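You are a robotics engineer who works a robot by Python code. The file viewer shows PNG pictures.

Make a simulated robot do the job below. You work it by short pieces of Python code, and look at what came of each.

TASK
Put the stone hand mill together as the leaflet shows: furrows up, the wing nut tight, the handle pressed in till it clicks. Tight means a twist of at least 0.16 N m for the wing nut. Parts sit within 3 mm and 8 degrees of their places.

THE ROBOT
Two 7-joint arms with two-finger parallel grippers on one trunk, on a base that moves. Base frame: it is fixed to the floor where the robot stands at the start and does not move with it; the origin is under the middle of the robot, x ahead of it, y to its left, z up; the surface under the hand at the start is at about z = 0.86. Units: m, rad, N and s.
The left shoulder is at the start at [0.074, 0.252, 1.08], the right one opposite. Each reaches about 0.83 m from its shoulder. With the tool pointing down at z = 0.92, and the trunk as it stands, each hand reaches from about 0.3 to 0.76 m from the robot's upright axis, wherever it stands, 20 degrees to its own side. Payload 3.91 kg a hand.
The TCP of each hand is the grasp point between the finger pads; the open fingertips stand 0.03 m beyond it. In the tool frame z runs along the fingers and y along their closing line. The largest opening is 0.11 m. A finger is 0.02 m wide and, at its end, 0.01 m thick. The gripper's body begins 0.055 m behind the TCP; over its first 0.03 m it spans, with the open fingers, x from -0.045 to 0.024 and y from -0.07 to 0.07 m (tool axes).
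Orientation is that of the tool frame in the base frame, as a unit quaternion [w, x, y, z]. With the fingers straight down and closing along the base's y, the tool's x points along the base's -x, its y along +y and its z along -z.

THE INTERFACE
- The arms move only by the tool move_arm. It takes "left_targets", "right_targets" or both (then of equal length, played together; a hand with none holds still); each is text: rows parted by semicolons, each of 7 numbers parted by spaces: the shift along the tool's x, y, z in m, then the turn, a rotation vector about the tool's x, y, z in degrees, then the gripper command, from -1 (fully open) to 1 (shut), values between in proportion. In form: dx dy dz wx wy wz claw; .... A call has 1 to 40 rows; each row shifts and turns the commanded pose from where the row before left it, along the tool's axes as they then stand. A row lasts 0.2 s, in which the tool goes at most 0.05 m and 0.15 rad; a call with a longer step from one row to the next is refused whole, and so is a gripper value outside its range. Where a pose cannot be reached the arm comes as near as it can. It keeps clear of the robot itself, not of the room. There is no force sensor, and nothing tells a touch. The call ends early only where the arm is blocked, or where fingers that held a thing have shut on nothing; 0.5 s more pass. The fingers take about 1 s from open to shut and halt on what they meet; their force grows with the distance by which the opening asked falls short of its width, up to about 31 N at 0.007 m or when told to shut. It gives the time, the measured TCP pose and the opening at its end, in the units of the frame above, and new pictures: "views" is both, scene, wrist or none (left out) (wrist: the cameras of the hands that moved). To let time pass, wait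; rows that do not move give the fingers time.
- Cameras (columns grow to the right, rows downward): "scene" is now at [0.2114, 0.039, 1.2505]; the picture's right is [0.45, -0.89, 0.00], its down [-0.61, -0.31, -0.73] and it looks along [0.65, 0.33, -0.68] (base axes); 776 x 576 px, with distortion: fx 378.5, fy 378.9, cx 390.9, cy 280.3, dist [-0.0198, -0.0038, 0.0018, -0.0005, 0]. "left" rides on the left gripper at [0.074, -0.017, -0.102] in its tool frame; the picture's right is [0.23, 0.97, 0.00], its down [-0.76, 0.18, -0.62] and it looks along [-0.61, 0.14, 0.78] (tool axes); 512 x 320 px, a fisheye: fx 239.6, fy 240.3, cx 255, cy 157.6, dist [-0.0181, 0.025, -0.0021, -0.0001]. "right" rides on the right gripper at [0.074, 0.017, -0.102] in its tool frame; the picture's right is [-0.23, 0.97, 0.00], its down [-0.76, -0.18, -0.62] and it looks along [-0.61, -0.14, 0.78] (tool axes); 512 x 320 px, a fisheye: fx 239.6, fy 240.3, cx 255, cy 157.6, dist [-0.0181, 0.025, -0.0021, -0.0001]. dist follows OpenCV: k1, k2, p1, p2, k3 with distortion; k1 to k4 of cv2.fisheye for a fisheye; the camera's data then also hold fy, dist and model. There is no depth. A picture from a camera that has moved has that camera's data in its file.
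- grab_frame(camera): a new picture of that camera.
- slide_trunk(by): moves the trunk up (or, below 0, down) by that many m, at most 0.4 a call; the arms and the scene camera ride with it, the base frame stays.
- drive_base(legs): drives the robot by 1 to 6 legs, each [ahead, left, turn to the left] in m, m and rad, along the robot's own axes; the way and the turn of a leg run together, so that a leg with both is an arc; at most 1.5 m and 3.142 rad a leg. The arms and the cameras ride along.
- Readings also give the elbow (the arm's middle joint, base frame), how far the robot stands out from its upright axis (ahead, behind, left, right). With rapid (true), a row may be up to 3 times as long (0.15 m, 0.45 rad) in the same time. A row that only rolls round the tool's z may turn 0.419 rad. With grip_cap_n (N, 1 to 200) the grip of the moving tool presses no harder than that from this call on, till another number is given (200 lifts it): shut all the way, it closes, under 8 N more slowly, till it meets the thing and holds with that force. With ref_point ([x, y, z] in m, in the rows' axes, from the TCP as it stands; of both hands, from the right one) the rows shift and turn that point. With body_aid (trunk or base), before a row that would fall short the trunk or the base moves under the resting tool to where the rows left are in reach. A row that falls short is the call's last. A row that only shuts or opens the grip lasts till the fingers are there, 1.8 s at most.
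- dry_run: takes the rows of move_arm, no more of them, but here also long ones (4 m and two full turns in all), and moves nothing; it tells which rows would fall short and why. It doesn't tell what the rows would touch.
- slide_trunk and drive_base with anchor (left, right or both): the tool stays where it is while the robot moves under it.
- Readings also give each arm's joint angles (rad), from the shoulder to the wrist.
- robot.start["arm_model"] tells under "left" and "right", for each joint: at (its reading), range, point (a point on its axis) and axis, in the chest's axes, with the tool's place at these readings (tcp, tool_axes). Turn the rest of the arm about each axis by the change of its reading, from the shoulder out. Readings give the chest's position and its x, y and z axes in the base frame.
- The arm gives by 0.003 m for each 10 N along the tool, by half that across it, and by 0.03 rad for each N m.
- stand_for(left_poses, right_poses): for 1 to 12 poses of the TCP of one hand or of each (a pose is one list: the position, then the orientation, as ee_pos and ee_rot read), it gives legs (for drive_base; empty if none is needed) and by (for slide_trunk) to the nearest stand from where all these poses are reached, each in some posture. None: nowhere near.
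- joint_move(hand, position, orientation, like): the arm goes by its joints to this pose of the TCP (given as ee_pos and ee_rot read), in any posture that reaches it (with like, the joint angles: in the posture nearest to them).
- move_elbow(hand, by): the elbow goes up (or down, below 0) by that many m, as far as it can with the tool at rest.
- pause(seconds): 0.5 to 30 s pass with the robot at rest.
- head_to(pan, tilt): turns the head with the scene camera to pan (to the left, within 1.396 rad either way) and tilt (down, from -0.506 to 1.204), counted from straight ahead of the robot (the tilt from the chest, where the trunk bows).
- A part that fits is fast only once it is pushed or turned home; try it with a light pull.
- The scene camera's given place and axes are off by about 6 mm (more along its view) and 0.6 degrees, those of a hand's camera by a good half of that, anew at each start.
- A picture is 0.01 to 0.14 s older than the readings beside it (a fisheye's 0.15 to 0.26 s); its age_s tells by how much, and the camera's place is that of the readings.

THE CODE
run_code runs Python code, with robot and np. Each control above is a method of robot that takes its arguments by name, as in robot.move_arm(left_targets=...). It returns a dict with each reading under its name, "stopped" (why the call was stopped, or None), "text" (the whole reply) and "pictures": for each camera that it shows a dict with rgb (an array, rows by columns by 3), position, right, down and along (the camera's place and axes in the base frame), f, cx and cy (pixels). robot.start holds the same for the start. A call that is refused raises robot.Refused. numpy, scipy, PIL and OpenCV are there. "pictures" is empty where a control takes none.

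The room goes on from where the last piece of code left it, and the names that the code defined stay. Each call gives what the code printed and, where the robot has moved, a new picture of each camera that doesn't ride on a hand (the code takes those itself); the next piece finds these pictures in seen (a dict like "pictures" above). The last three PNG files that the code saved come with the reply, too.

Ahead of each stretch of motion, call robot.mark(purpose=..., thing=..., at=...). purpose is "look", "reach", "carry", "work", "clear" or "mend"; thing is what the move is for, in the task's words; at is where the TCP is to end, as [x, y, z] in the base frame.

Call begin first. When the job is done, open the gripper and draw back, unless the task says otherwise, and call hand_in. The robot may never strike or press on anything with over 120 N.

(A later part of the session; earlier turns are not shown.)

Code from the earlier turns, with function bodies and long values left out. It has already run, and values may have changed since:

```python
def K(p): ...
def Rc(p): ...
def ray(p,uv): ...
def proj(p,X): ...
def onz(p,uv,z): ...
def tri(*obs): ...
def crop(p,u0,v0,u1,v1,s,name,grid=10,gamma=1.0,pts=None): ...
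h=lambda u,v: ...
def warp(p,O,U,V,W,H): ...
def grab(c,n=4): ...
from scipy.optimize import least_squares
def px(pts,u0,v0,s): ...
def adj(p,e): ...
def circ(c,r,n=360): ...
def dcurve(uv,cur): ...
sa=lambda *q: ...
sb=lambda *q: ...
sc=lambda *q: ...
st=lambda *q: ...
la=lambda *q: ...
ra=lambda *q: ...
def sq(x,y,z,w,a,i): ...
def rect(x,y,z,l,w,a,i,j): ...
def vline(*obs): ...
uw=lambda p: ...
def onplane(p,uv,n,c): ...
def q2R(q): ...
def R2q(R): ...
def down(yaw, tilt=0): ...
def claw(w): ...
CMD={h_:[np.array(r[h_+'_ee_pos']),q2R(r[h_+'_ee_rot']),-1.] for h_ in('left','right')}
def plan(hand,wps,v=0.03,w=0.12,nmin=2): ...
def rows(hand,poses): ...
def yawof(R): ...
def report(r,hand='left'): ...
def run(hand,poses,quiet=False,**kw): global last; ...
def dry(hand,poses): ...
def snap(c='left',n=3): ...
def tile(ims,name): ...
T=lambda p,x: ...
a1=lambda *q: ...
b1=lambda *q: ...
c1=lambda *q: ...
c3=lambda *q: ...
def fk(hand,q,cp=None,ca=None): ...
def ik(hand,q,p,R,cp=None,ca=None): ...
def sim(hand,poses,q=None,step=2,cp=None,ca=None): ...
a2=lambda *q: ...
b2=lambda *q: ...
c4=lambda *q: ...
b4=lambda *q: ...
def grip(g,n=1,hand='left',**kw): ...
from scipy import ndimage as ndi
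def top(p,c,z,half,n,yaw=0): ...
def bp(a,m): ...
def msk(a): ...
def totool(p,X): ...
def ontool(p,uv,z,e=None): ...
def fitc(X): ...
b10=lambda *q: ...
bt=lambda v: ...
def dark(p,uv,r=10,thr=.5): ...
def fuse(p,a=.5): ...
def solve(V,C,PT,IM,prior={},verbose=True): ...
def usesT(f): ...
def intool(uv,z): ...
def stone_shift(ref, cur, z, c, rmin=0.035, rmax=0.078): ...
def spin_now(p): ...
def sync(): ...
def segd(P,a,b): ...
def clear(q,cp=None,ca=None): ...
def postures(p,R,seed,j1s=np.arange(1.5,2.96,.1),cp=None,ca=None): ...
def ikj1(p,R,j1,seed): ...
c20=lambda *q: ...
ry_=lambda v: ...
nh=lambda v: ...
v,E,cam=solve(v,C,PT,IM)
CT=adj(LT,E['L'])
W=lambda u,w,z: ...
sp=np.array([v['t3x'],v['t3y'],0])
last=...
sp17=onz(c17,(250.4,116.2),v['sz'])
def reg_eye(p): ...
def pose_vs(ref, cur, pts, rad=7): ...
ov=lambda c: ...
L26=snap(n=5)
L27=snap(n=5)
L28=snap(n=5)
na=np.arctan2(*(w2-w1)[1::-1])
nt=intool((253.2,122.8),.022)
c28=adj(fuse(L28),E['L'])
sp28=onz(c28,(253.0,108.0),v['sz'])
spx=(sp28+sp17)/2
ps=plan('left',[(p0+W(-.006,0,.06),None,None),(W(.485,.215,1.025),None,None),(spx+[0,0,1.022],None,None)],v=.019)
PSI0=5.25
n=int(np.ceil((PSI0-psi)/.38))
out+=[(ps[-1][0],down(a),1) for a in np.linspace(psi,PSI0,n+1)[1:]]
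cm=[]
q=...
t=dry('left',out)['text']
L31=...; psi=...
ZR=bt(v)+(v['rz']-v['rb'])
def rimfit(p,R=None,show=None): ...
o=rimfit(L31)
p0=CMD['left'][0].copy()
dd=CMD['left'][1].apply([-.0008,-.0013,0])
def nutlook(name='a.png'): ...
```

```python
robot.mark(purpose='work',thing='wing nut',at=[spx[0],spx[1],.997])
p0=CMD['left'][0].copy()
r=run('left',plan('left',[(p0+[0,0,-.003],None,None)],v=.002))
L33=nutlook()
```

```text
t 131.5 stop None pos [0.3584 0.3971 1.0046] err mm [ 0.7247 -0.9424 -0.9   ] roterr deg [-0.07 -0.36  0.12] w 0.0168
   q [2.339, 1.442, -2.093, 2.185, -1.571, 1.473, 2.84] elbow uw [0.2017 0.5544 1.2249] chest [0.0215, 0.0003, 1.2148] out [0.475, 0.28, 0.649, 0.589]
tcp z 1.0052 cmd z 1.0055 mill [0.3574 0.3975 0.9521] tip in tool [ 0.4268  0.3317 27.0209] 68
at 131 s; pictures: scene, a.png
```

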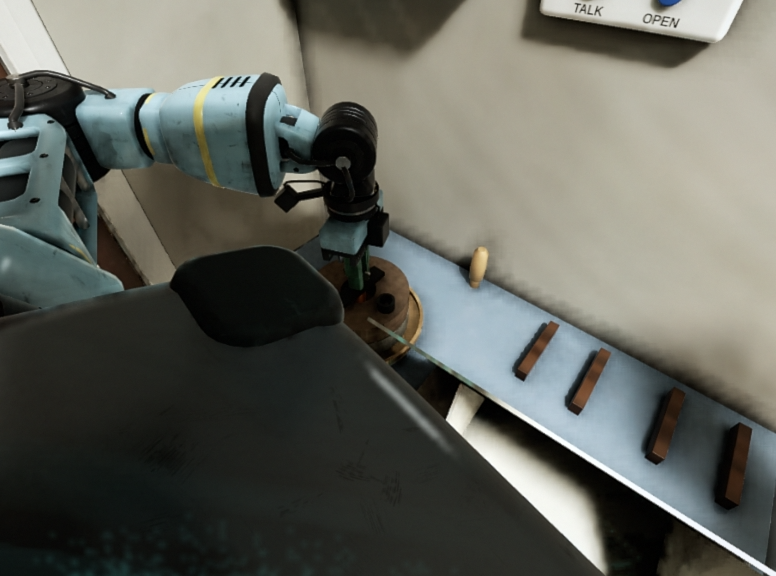

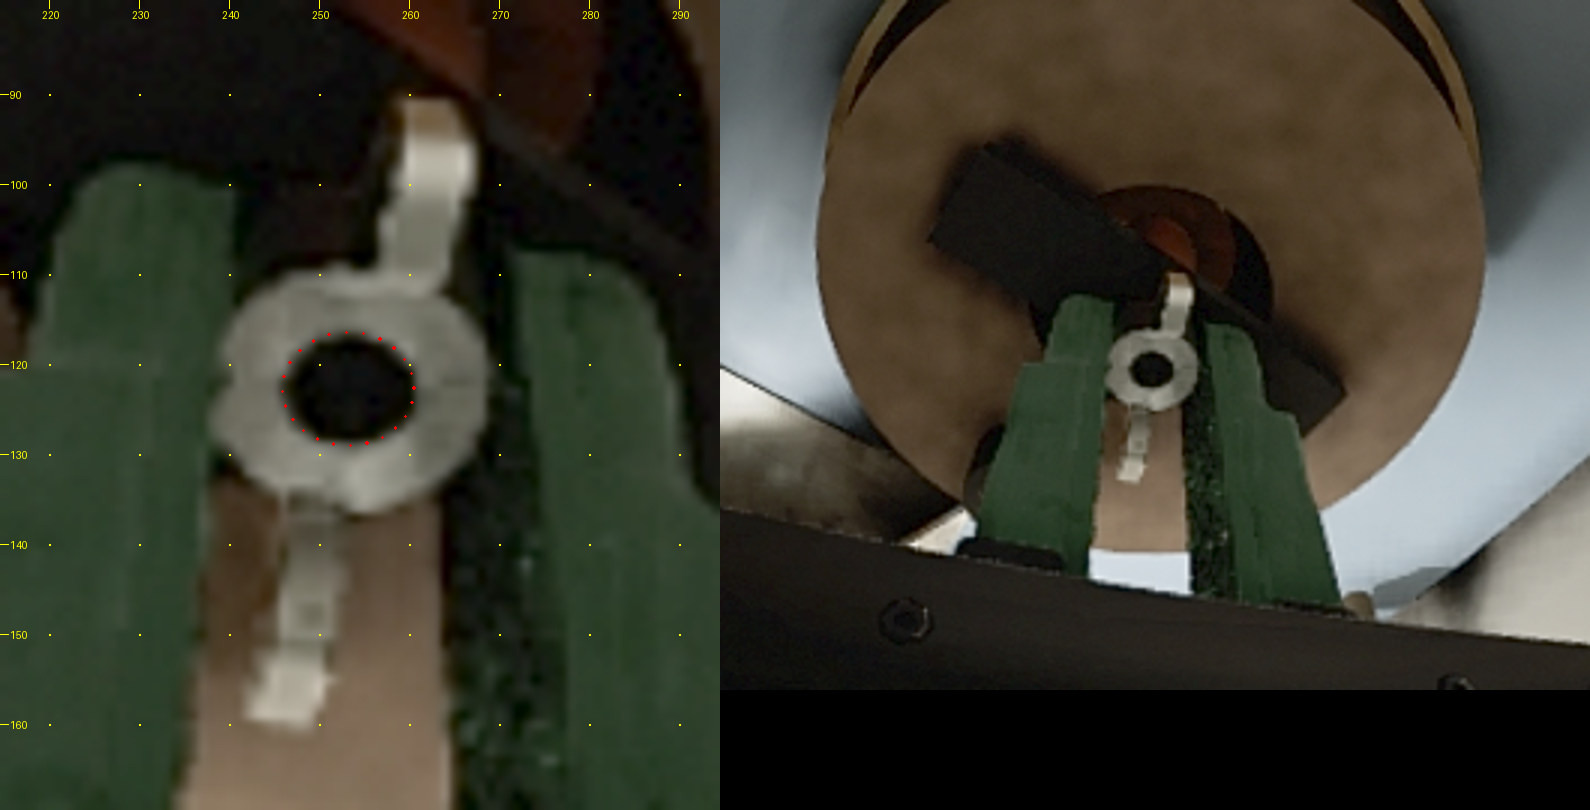

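```python
p0=CMD['left'][0].copy()
r=run('left',plan('left',[(p0+[0,0,-.005],None,None)],v=.002))
L34=nutlook()
```

```text
t 132.5 stop None pos [0.3584 0.3967 1.001 ] err mm [ 0.7247 -1.3424  0.5   ] roterr deg [-0.07 -0.36  0.12] w 0.0168
   q [2.327, 1.442, -2.094, 2.183, -1.581, 1.461, 2.84] elbow uw [0.2017 0.5544 1.2249] chest [0.0216, -0.0001, 1.2148] out [0.475, 0.28, 0.649, 0.589]
tcp z 1.0014 cmd z 1.0005 mill [0.3577 0.3972 0.9531] tip in tool [ 0.4572  0.0618 22.1385] 70
at 133 s; pictures: scene, a.png
```

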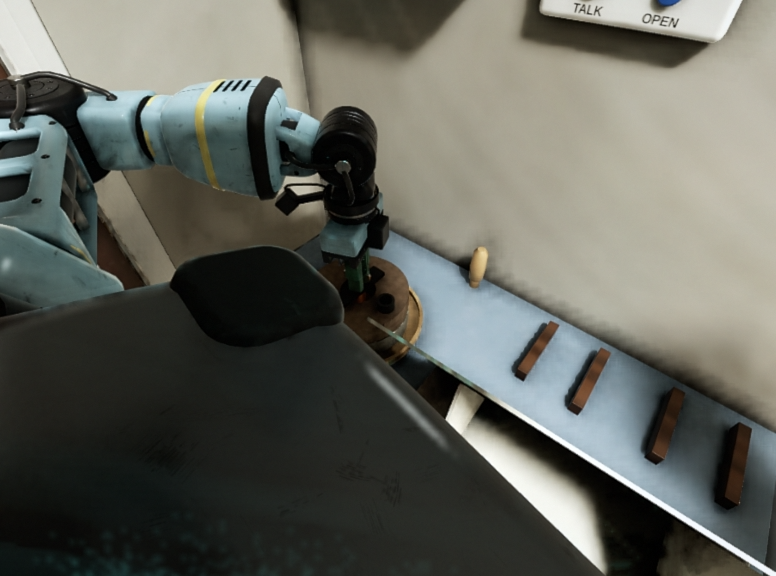

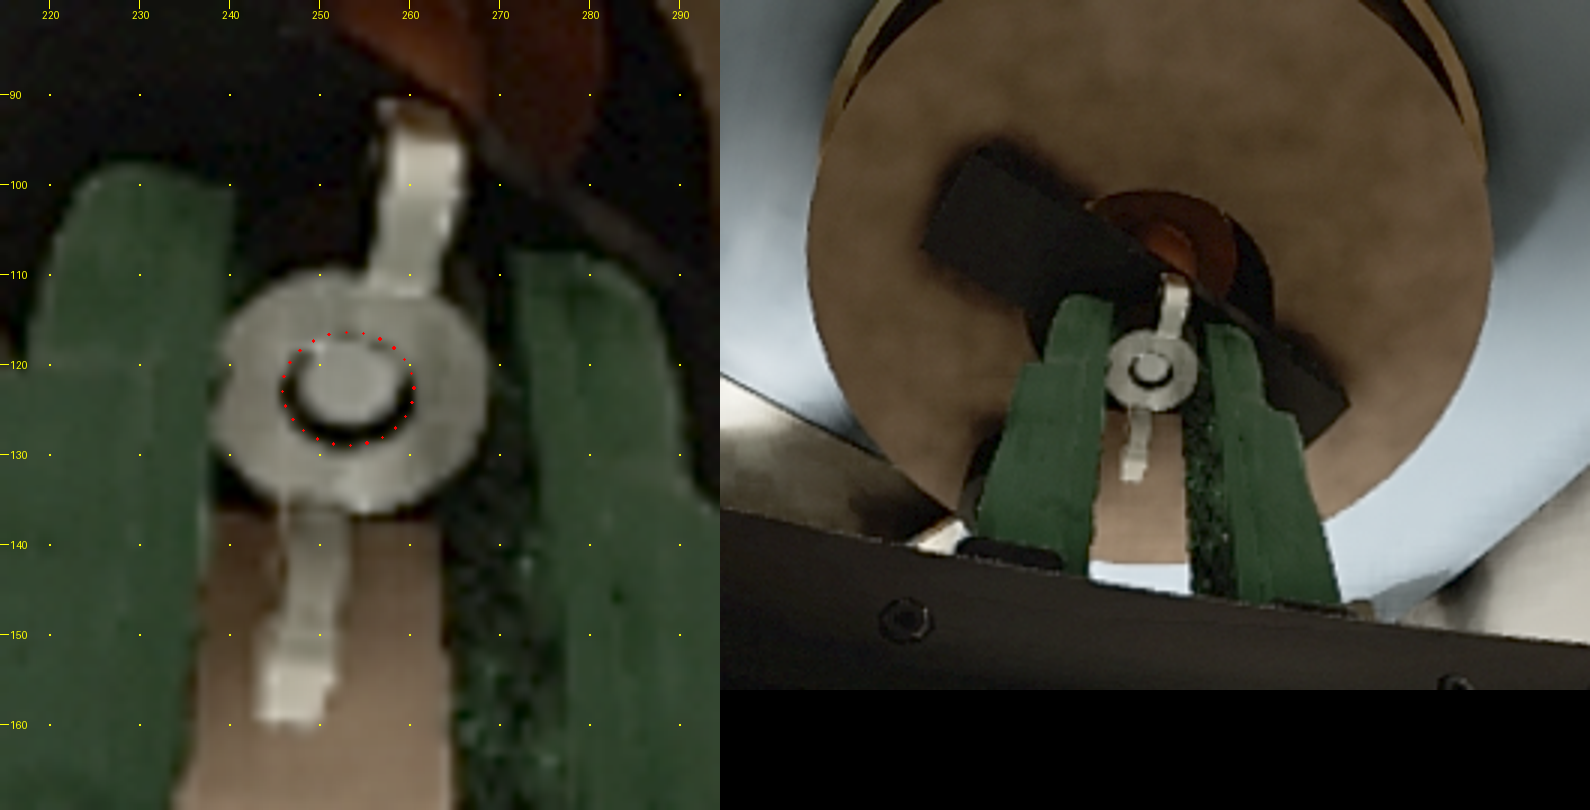

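```python
def roll(dpsi,dz=0,step=.3,g=None,**kw):
    global psi
    p0=CMD['left'][0].copy();g=CMD['left'][2] if g is None else g;out=[];s=np.sign(dpsi);a=psi
    if dz:
        a+=s*.1;out.append((p0+[0,0,dz],down(a),g))
    n=int(np.ceil(abs(psi+dpsi-a)/step));out+=[(p0+[0,0,dz],down(b),g) for b in np.linspace(a,psi+dpsi,n+1)[1:]]
    psi+=dpsi;return run('left',out,**kw)
r=roll(-1.5,dz=-.002,step=.25)
L35=nutlook()
```

```text
t 134.3 stop None pos [0.3555 0.3977 1.0002] err mm [-2.1753 -0.3424  1.7   ] roterr deg [0.26 0.32 0.31] w 0.0168
   q [2.323, 1.44, -2.091, 2.185, -1.578, 1.471, 1.344] elbow uw [0.2013 0.5554 1.2256] chest [0.0208, 0.0002, 1.2145] out [0.474, 0.28, 0.649, 0.589]
tcp z 1.0004 cmd z 0.9985 mill [0.3541 0.399  0.9527] tip in tool [-0.2851 -0.1912 21.611 ] 58
at 134 s; pictures: scene, a.png
```

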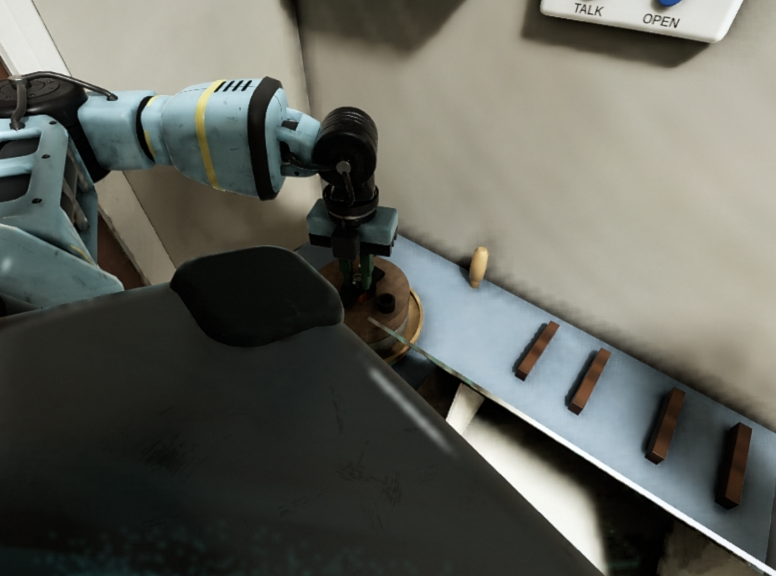

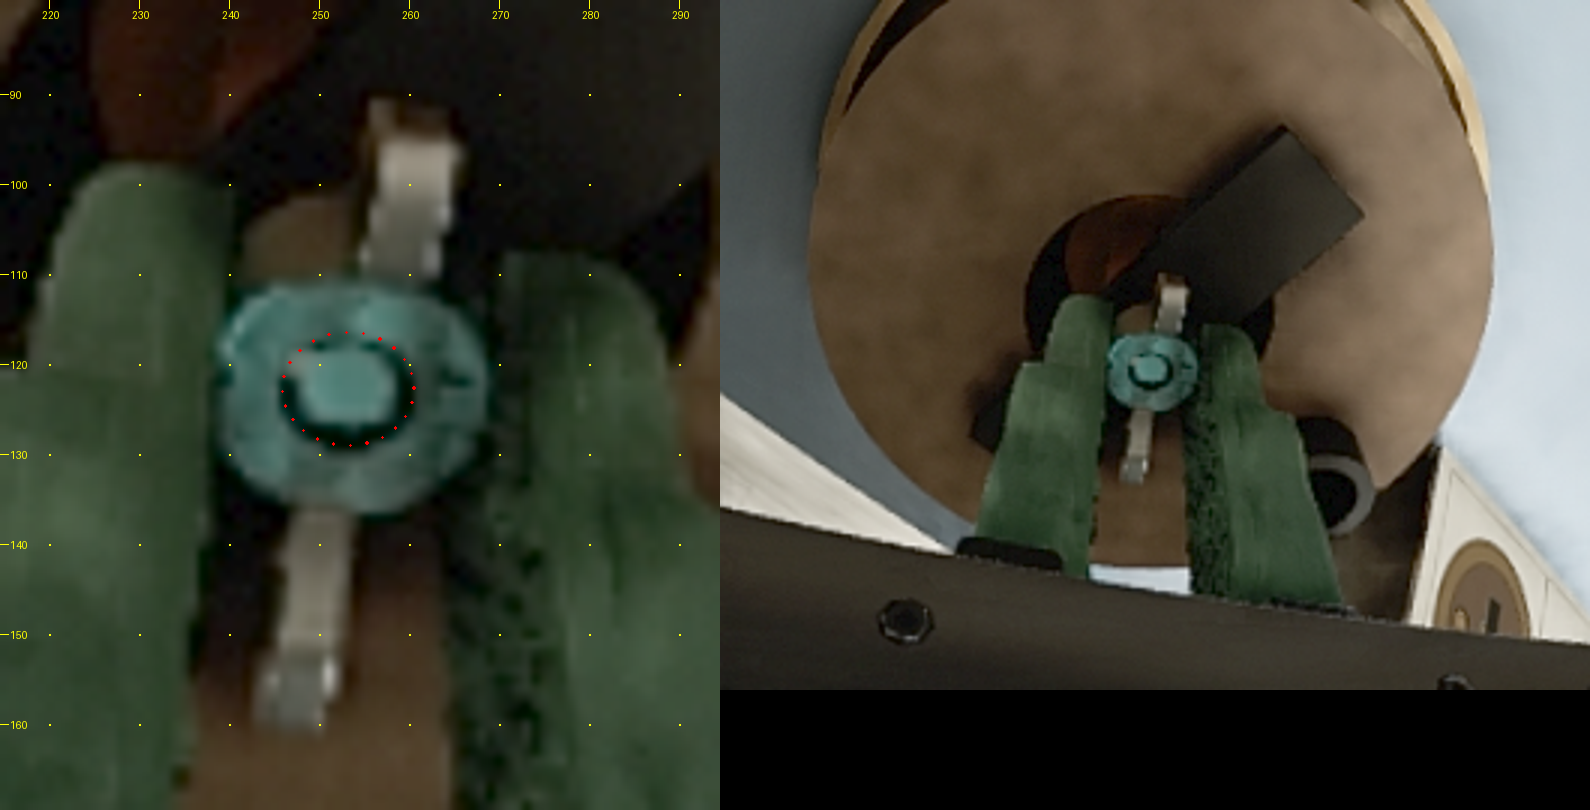

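```python
A_=[];b_=[]
for p,s_ in ((L27,[.0002,.0001,0]),(L28,[-.0007,.0005,0]),(L26,[.0005,.0004,0]),(L33,[.0005,.0003,0]),(L34,[.0005,.0003,0]),(L35,[.0004,.0003,0]),(L35,[.0004,.0003,0])):
    q=fuse(p);Rm=q['R'].as_matrix();X=T(q,np.array(s_)+[0,0,.022]-[.0005,.0003,0]);A_.append(np.c_[np.eye(2),-Rm[:2,:2]]);b_.append(X[:2])
sol=np.linalg.lstsq(np.vstack(A_),np.concatenate(b_),rcond=None)[0];print(sol,(np.vstack(A_)@sol-np.concatenate(b_))*1e3)
AX=np.r_[sol[:2],0];OO=np.r_[sol[2:],0]
def roll2(dpsi,dz=0,step=.3,g=None,**kw):
    # turn about the nut's axis; first row also recentres and sinks
    global psi,last
    p,R,g0=CMD['left'];g=g0 if g is None else g;s=np.sign(dpsi)
    tgt=AX+[0,0,p[2]+dz];d=R.inv().apply(tgt-(p+R.apply(OO)));first=min(.12,abs(dpsi))
    rs=[[*d,0,0,-s*np.degrees(first),g]];rest=abs(dpsi)-first;n=int(np.ceil(rest/step))
    rs+=[[0,0,0,0,0,-s*np.degrees(rest/n),g] for _ in range(n)]
    r=robot.move_arm(left_targets='; '.join(' '.join(f'{x:.6f}' for x in q) for q in rs),ref_point=OO.tolist(),**kw);last=r
    psi+=dpsi;CMD['left']=[tgt-down(psi).apply(OO),down(psi),g];report(r)
    if r['stopped'] or 'short' in r['text']: print(r['text'])
    return r
r=roll2(-2.0,dz=0,step=.25)
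L36=nutlook()
```

```text
[0.3564 0.3995 0.0023 0.0004] [ 1.1221 -0.4669  0.3063  0.4654 -0.6344 -0.2524 -0.0467  0.3814 -0.6976  0.548  -0.0248 -0.3378 -0.0248 -0.3378]
t 136.4 stop None pos [0.3566 0.402  1.0004] err mm [0.1355 0.1377 1.9   ] roterr deg [ 0.01 -0.16  0.03] w 0.0168
   q [2.34, 1.454, -2.11, 2.182, -1.583, 1.464, -0.677] elbow uw [0.1949 0.5542 1.2219] chest [0.0215, 0.0002, 1.2147] out [0.475, 0.28, 0.65, 0.589]
tcp z 1.0 cmd z 0.9985 mill [0.3552 0.4018 0.9527] tip in tool [ 0.6611  1.1105 21.2462] 32
at 136 s; pictures: scene, a.png
```

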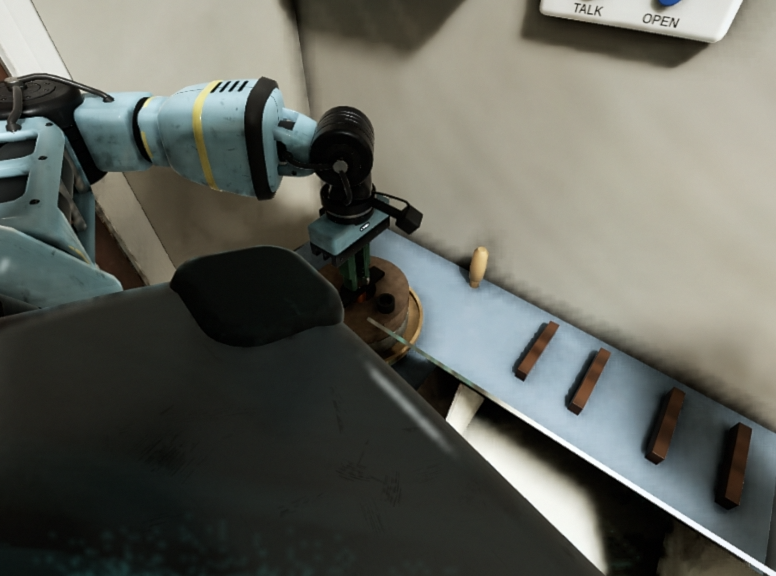

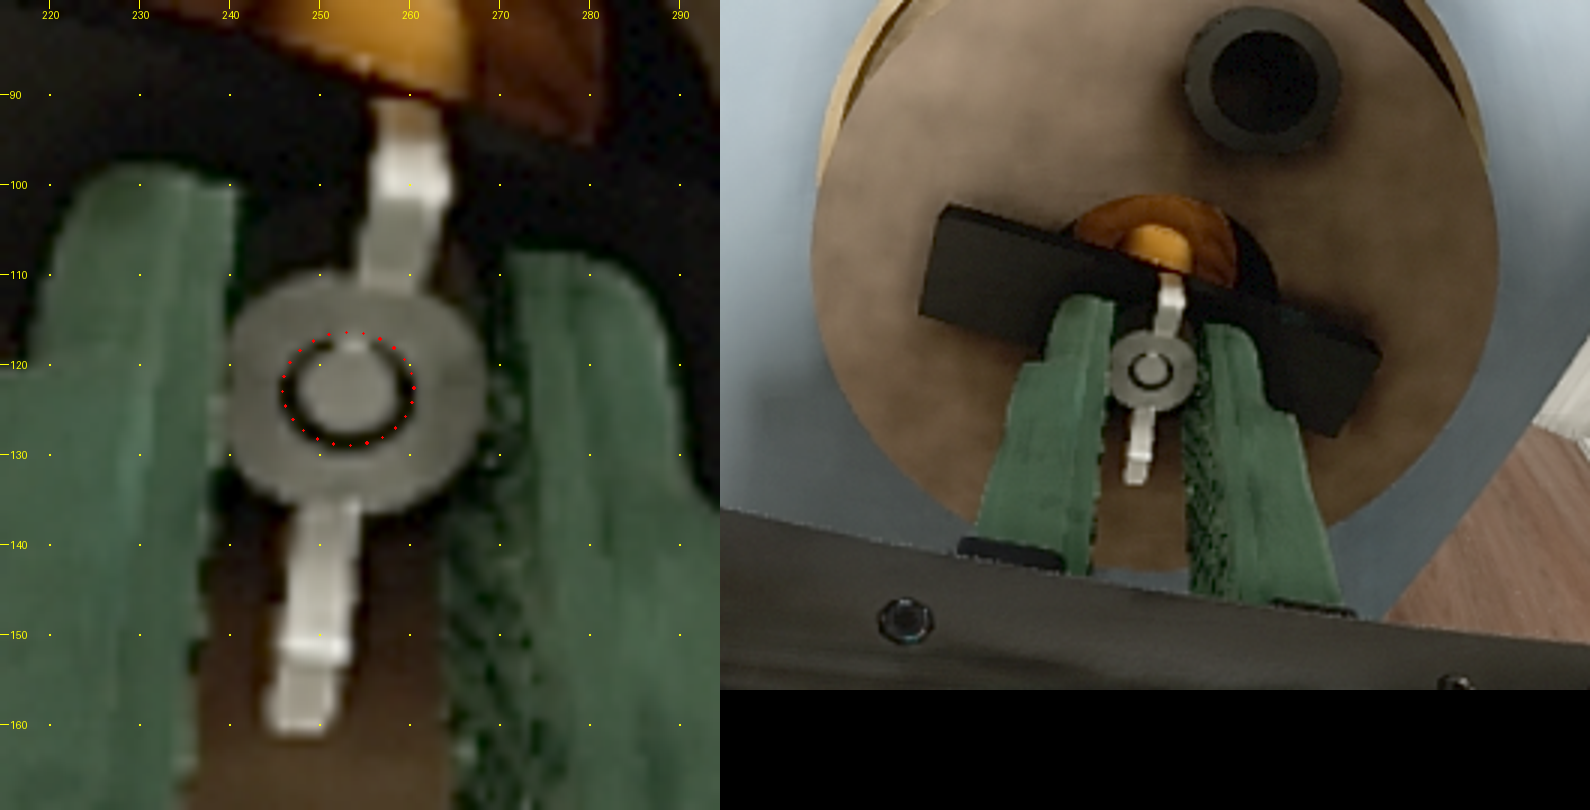

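```python
print(intool((259.5,90.5),.019),intool((248,161),.014))
r=roll2(-2.15,dz=-.0005,step=.28)
L37=nutlook('a.png')
p0=CMD['left'][0].copy()
r=run('left',[(p0+[0,0,.002],CMD['left'][1],1),(p0+[0,0,.004],CMD['left'][1],1)])
L38=nutlook('b.png')
```

```text
[ 0.0222 -0.0013  0.019 ] [-0.0213  0.0024  0.014 ]
t 138.5 stop None pos [0.3567 0.3995 0.9997] err mm [-1.6571  1.2538  1.7   ] roterr deg [ 0.04 -0.36  0.07] w 0.0162
   q [2.33, 1.442, -2.107, 2.18, -1.583, 1.457, -2.815] elbow uw [0.2019 0.5524 1.2262] chest [0.0211, 0.0006, 1.2151] out [0.475, 0.28, 0.649, 0.589]
tcp z 0.9998 cmd z 0.998 mill [0.358  0.3996 0.9538] tip in tool [-0.5194  0.5624 20.0042] 57
t 139.2 stop None pos [0.3567 0.3996 0.9997] err mm [-1.6571  1.3538 -2.3   ] roterr deg [0.   0.   0.07] w 0.0162
   q [2.33, 1.442, -2.103, 2.18, -1.581, 1.459, -2.815] elbow uw [0.2018 0.5585 1.2248] chest [0.0216, 0.0009, 1.2149] out [0.475, 0.28, 0.65, 0.588]
tcp z 0.9997 cmd z 1.002 mill [0.358  0.3993 0.9534] tip in tool [-0.6875  0.2147 20.1748] 57
at 139 s; pictures: scene, a.png, b.png
```

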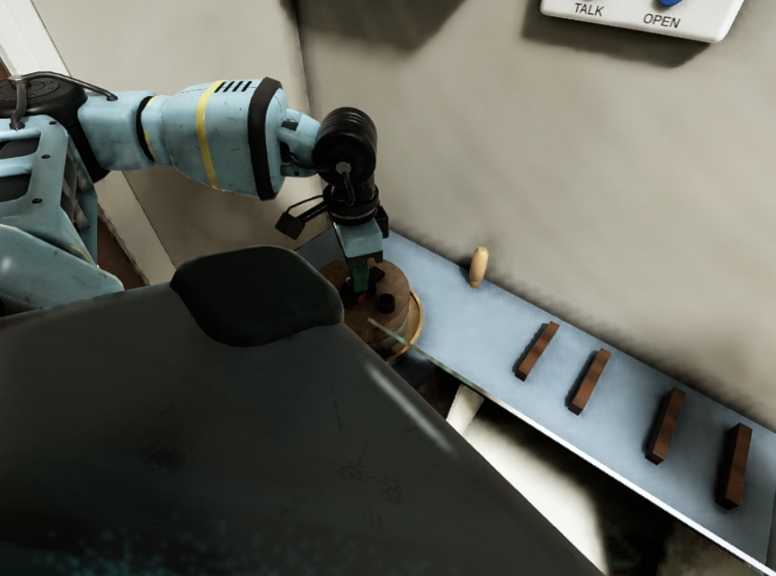

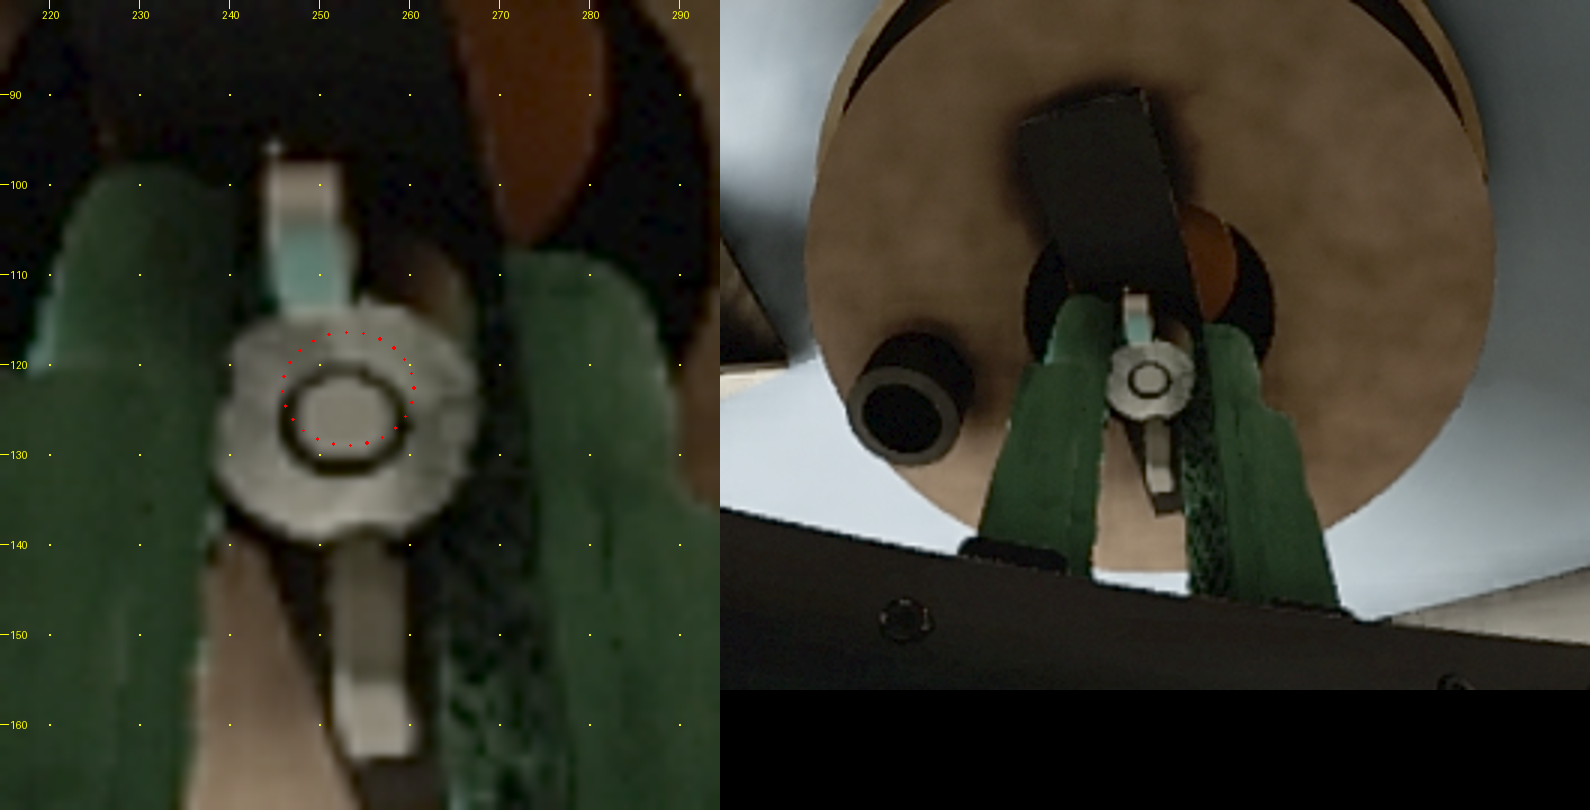

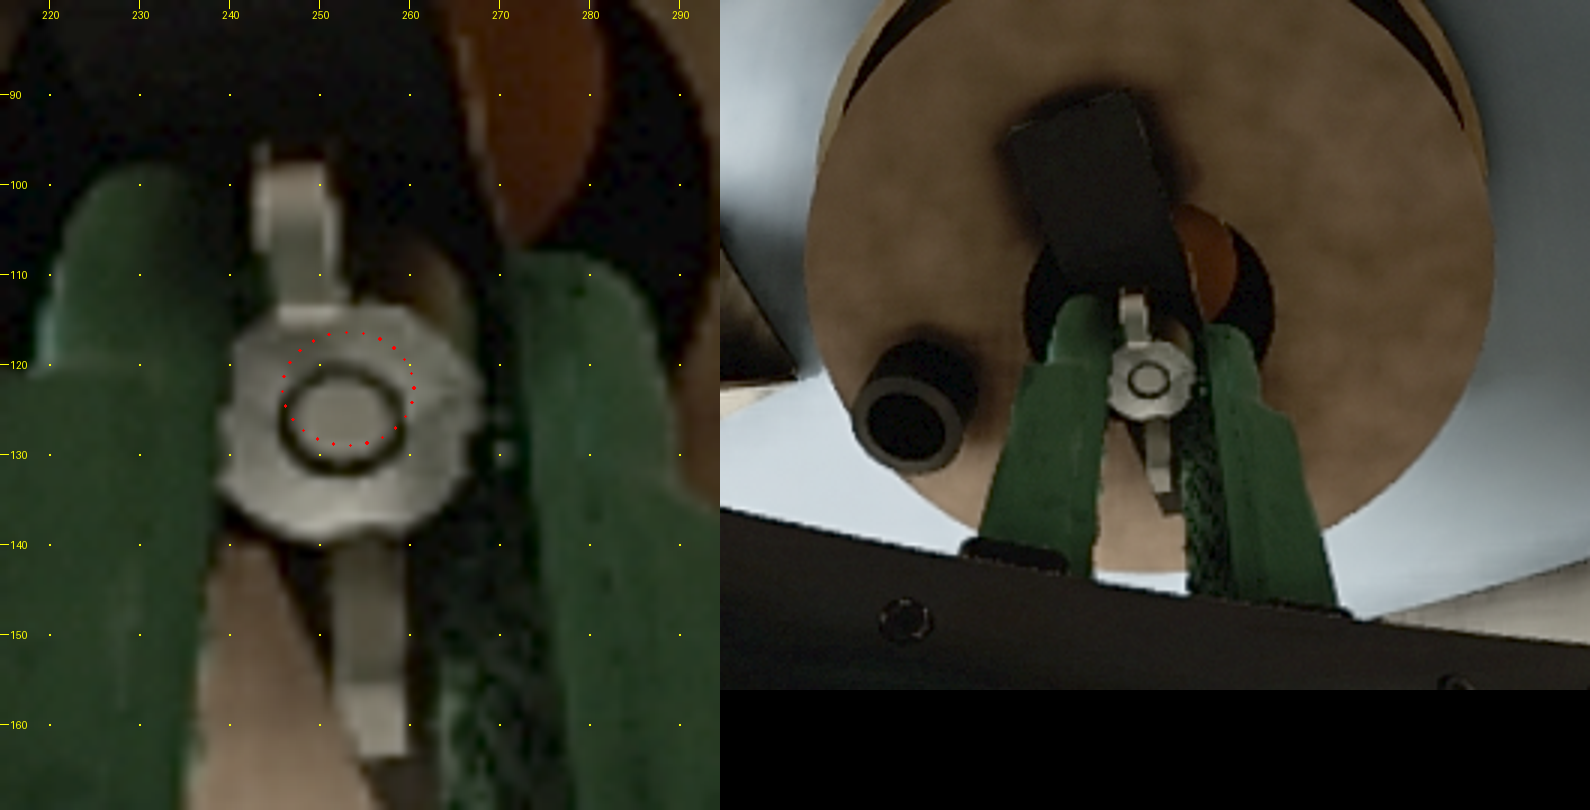

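```python
p0=CMD['left'][0].copy()
r=run('left',[(p0+[0,0,-.003],CMD['left'][1],claw(.052)),(p0+[0,0,-.003],CMD['left'][1],claw(.052))],grip_cap_n=200)
L39=nutlook('a.png')
a_=intool((247,98),.016);b_=intool((256.2,163),.014);wa=np.arctan2(*(a_-b_)[1::-1]);print('wing angle in tool',np.degrees(wa))
r=roll2(np.pi-wa,step=.38)
L40=nutlook('b.png');S24=snap('scene',8)
crop(S24,325,245,405,325,12,'c.png',gamma=.5)
```

```text
t 139.9 stop None pos [0.3597 0.399  1.0014] err mm [1.3429 0.7538 2.4   ] roterr deg [-0.02 -0.11  0.07] w 0.0517
   q [2.327, 1.442, -2.101, 2.178, -1.581, 1.459, -2.817] elbow uw [0.2018 0.5585 1.2248] chest [0.0214, 0.0003, 1.2151] out [0.475, 0.28, 0.649, 0.589]
tcp z 1.0007 cmd z 0.999 mill [0.3592 0.3993 0.9536] tip in tool [ 0.0278  0.3161 21.0131] 61
wing angle in tool -20.08872699102774
t 142.3 stop None pos [0.3534 0.4    0.9995] err mm [-0.7806 -0.0989  0.5   ] roterr deg [ 0.11 -0.    0.42] w 0.0517
   q [2.32, 1.454, -2.093, 2.19, -1.587, 1.466, 0.684] elbow uw [0.1998 0.5547 1.2229] chest [0.0212, 0.0004, 1.2153] out [0.475, 0.28, 0.65, 0.589]
tcp z 0.9996 cmd z 0.999 mill [0.3525 0.4003 0.9529] tip in tool [-0.1777  0.4715 20.697 ] 44
at 142 s; pictures: scene, a.png, b.png, c.png
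```

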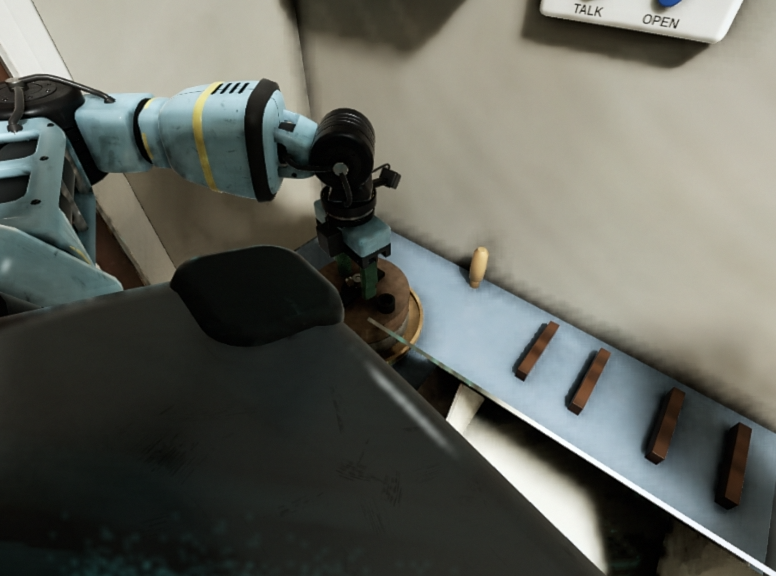

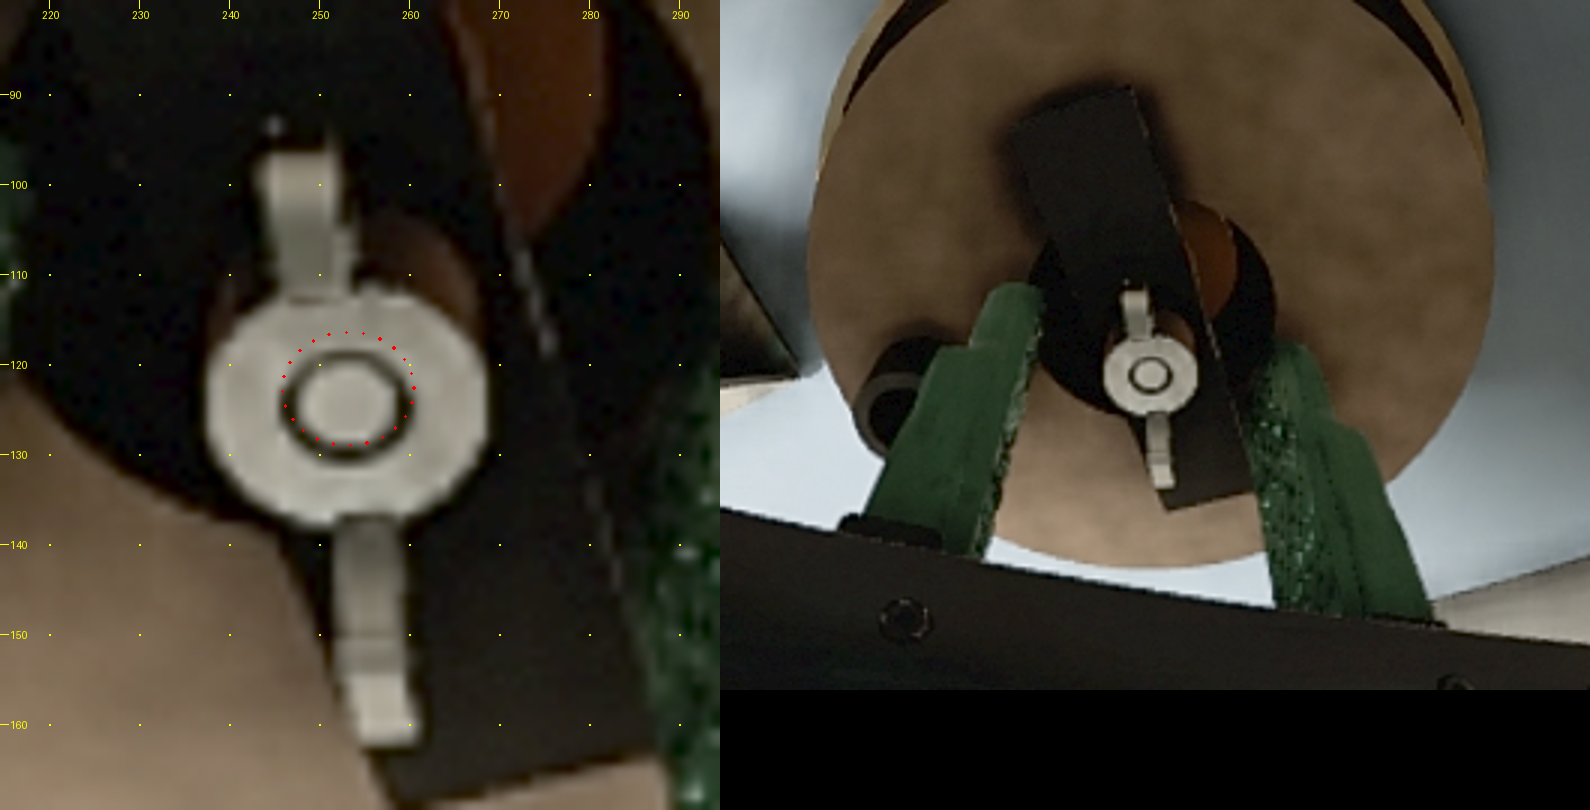

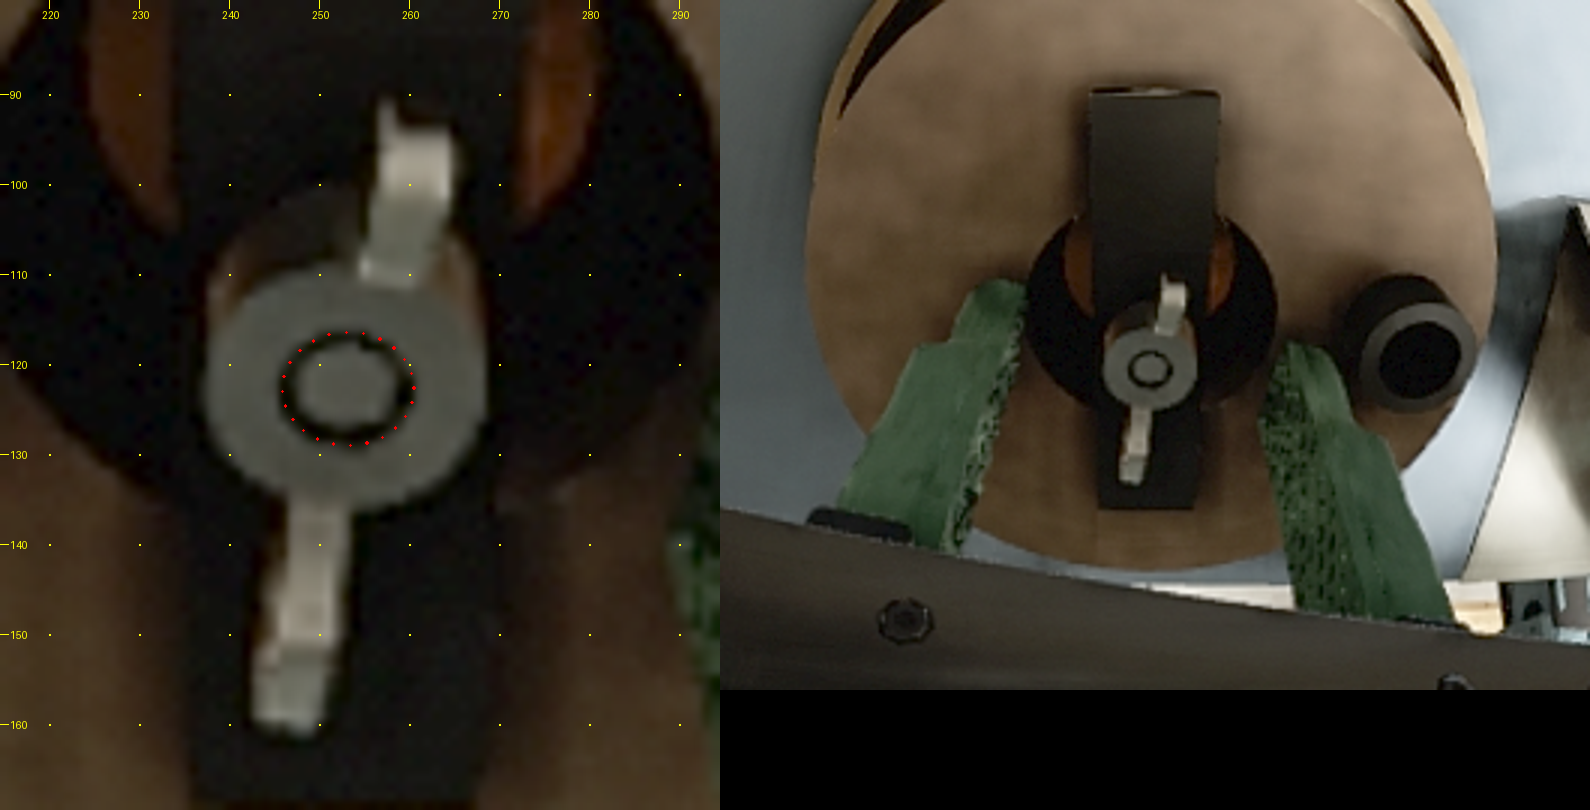

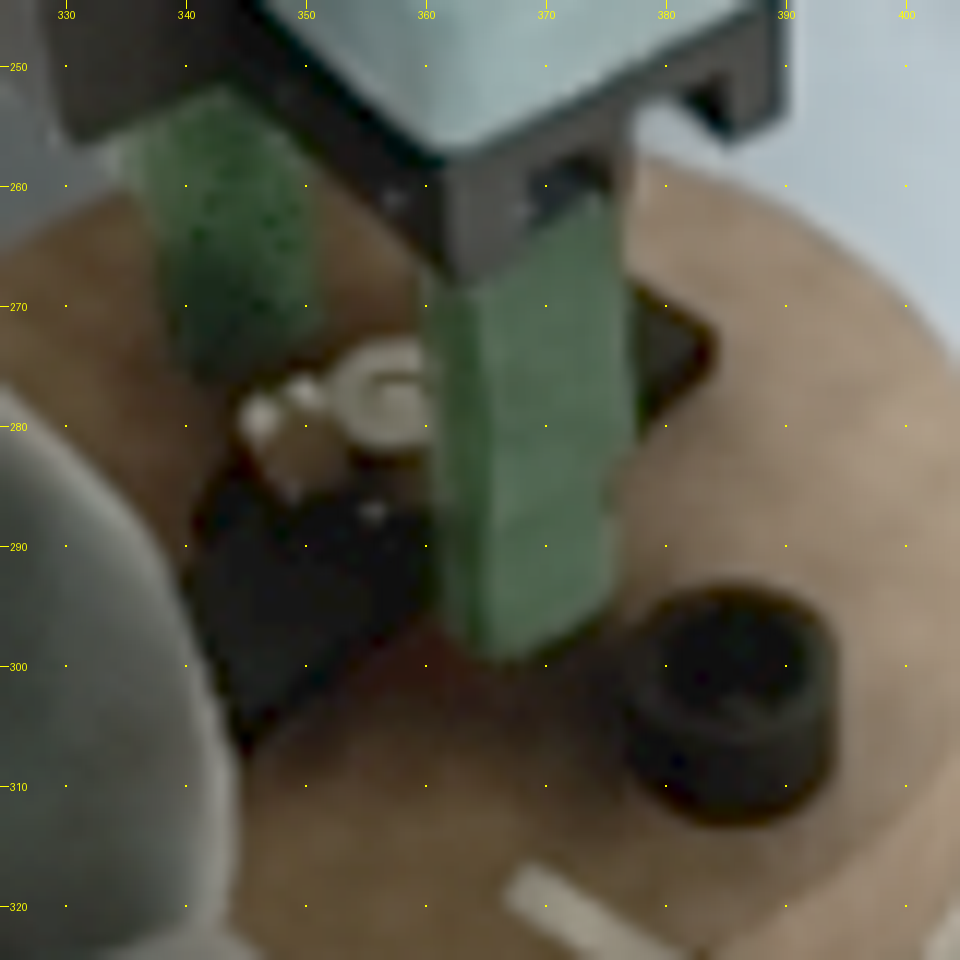

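```python
p0=CMD['left'][0].copy()
r=run('left',[(p0+[0,0,-.0015],CMD['left'][1],claw(.04)),(p0+[0,0,-.0015],CMD['left'][1],1)])
L41=nutlook('a.png')
r=roll2(-.42,step=.07)
L42=nutlook('b.png')
```

```text
t 143.3 stop None pos [0.3541 0.3997 0.9973] err mm [-0.0806 -0.3989 -0.2   ] roterr deg [-0.   -0.    0.08] w 0.0165
   q [2.314, 1.452, -2.094, 2.19, -1.592, 1.461, 0.675] elbow uw [0.1996 0.5521 1.2216] chest [0.0212, 0.0004, 1.2153] out [0.475, 0.28, 0.65, 0.589]
tcp z 0.9971 cmd z 0.9975 mill [0.3531 0.4002 0.9527] tip in tool [ 0.1443  0.7072 18.2963] 37
t 144.8 stop None pos [0.3533 0.4018 0.9967] err mm [-1.3032  0.831  -0.8   ] roterr deg [-0.   -0.    0.18] w 0.0165
   q [2.285, 1.456, -2.063, 2.185, -1.592, 1.464, 0.251] elbow uw [0.198  0.5569 1.2205] chest [0.0209, -0.0, 1.2153] out [0.475, 0.28, 0.649, 0.589]
tcp z 0.9962 cmd z 0.9975 mill [0.3523 0.4013 0.9514] tip in tool [-0.2089  1.3321 18.7233] 45
at 145 s; pictures: scene, a.png, b.png
```

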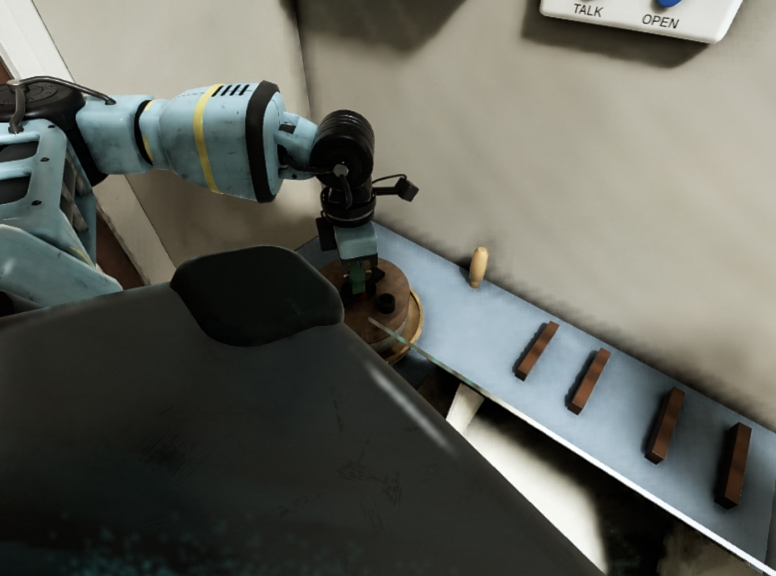

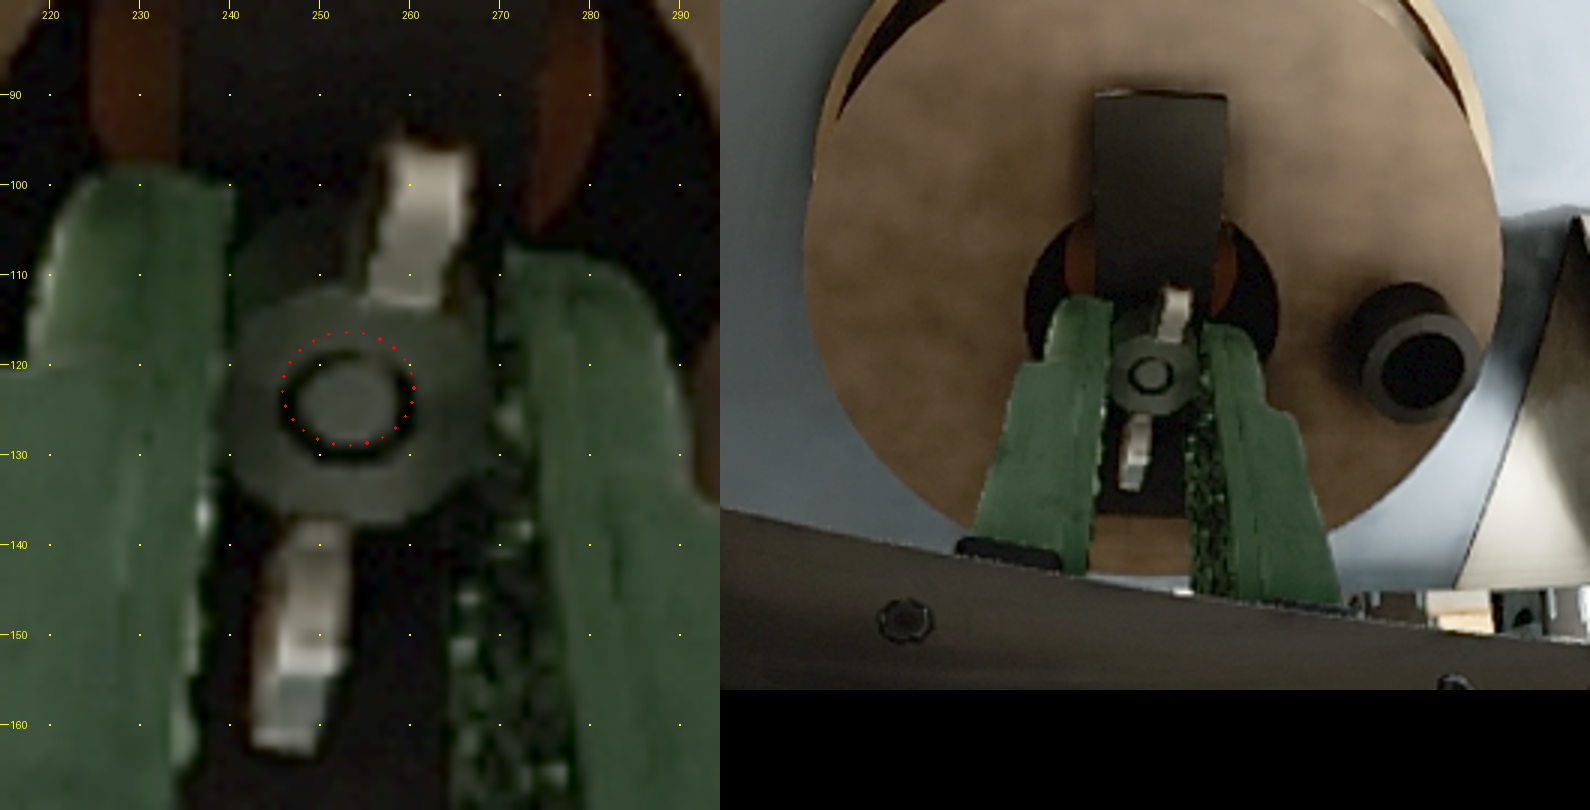

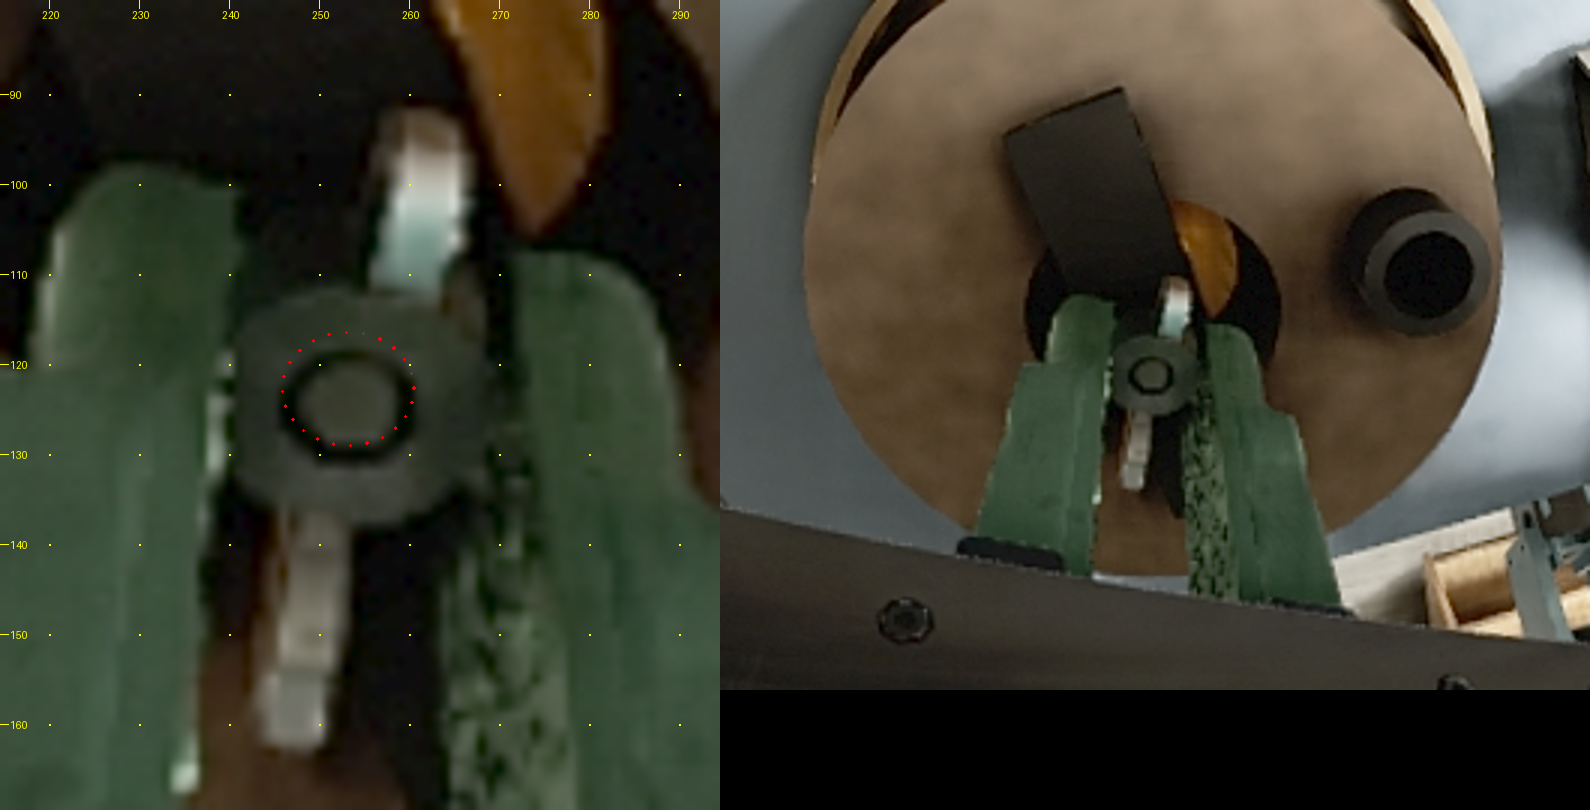

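```python
r=roll2(-3.05,dz=-.0008,step=.2)
L43=nutlook('b.png')
```

```text
t 148.5 stop None pos [0.3604 0.3971 0.9972] err mm [ 2.0146 -1.1892  0.5   ] roterr deg [-0.2  -0.43 -0.14] w 0.0164
   q [2.328, 1.438, -2.112, 2.178, -1.588, 1.445, -2.796] elbow uw [0.1997 0.5524 1.2216] chest [0.0215, -0.0001, 1.2145] out [0.476, 0.28, 0.649, 0.588]
tcp z 0.997 cmd z 0.9967 mill [0.3582 0.3985 0.9534] tip in tool [ 1.4878  0.1857 17.42  ] 58
at 148 s; pictures: scene, b.png
```

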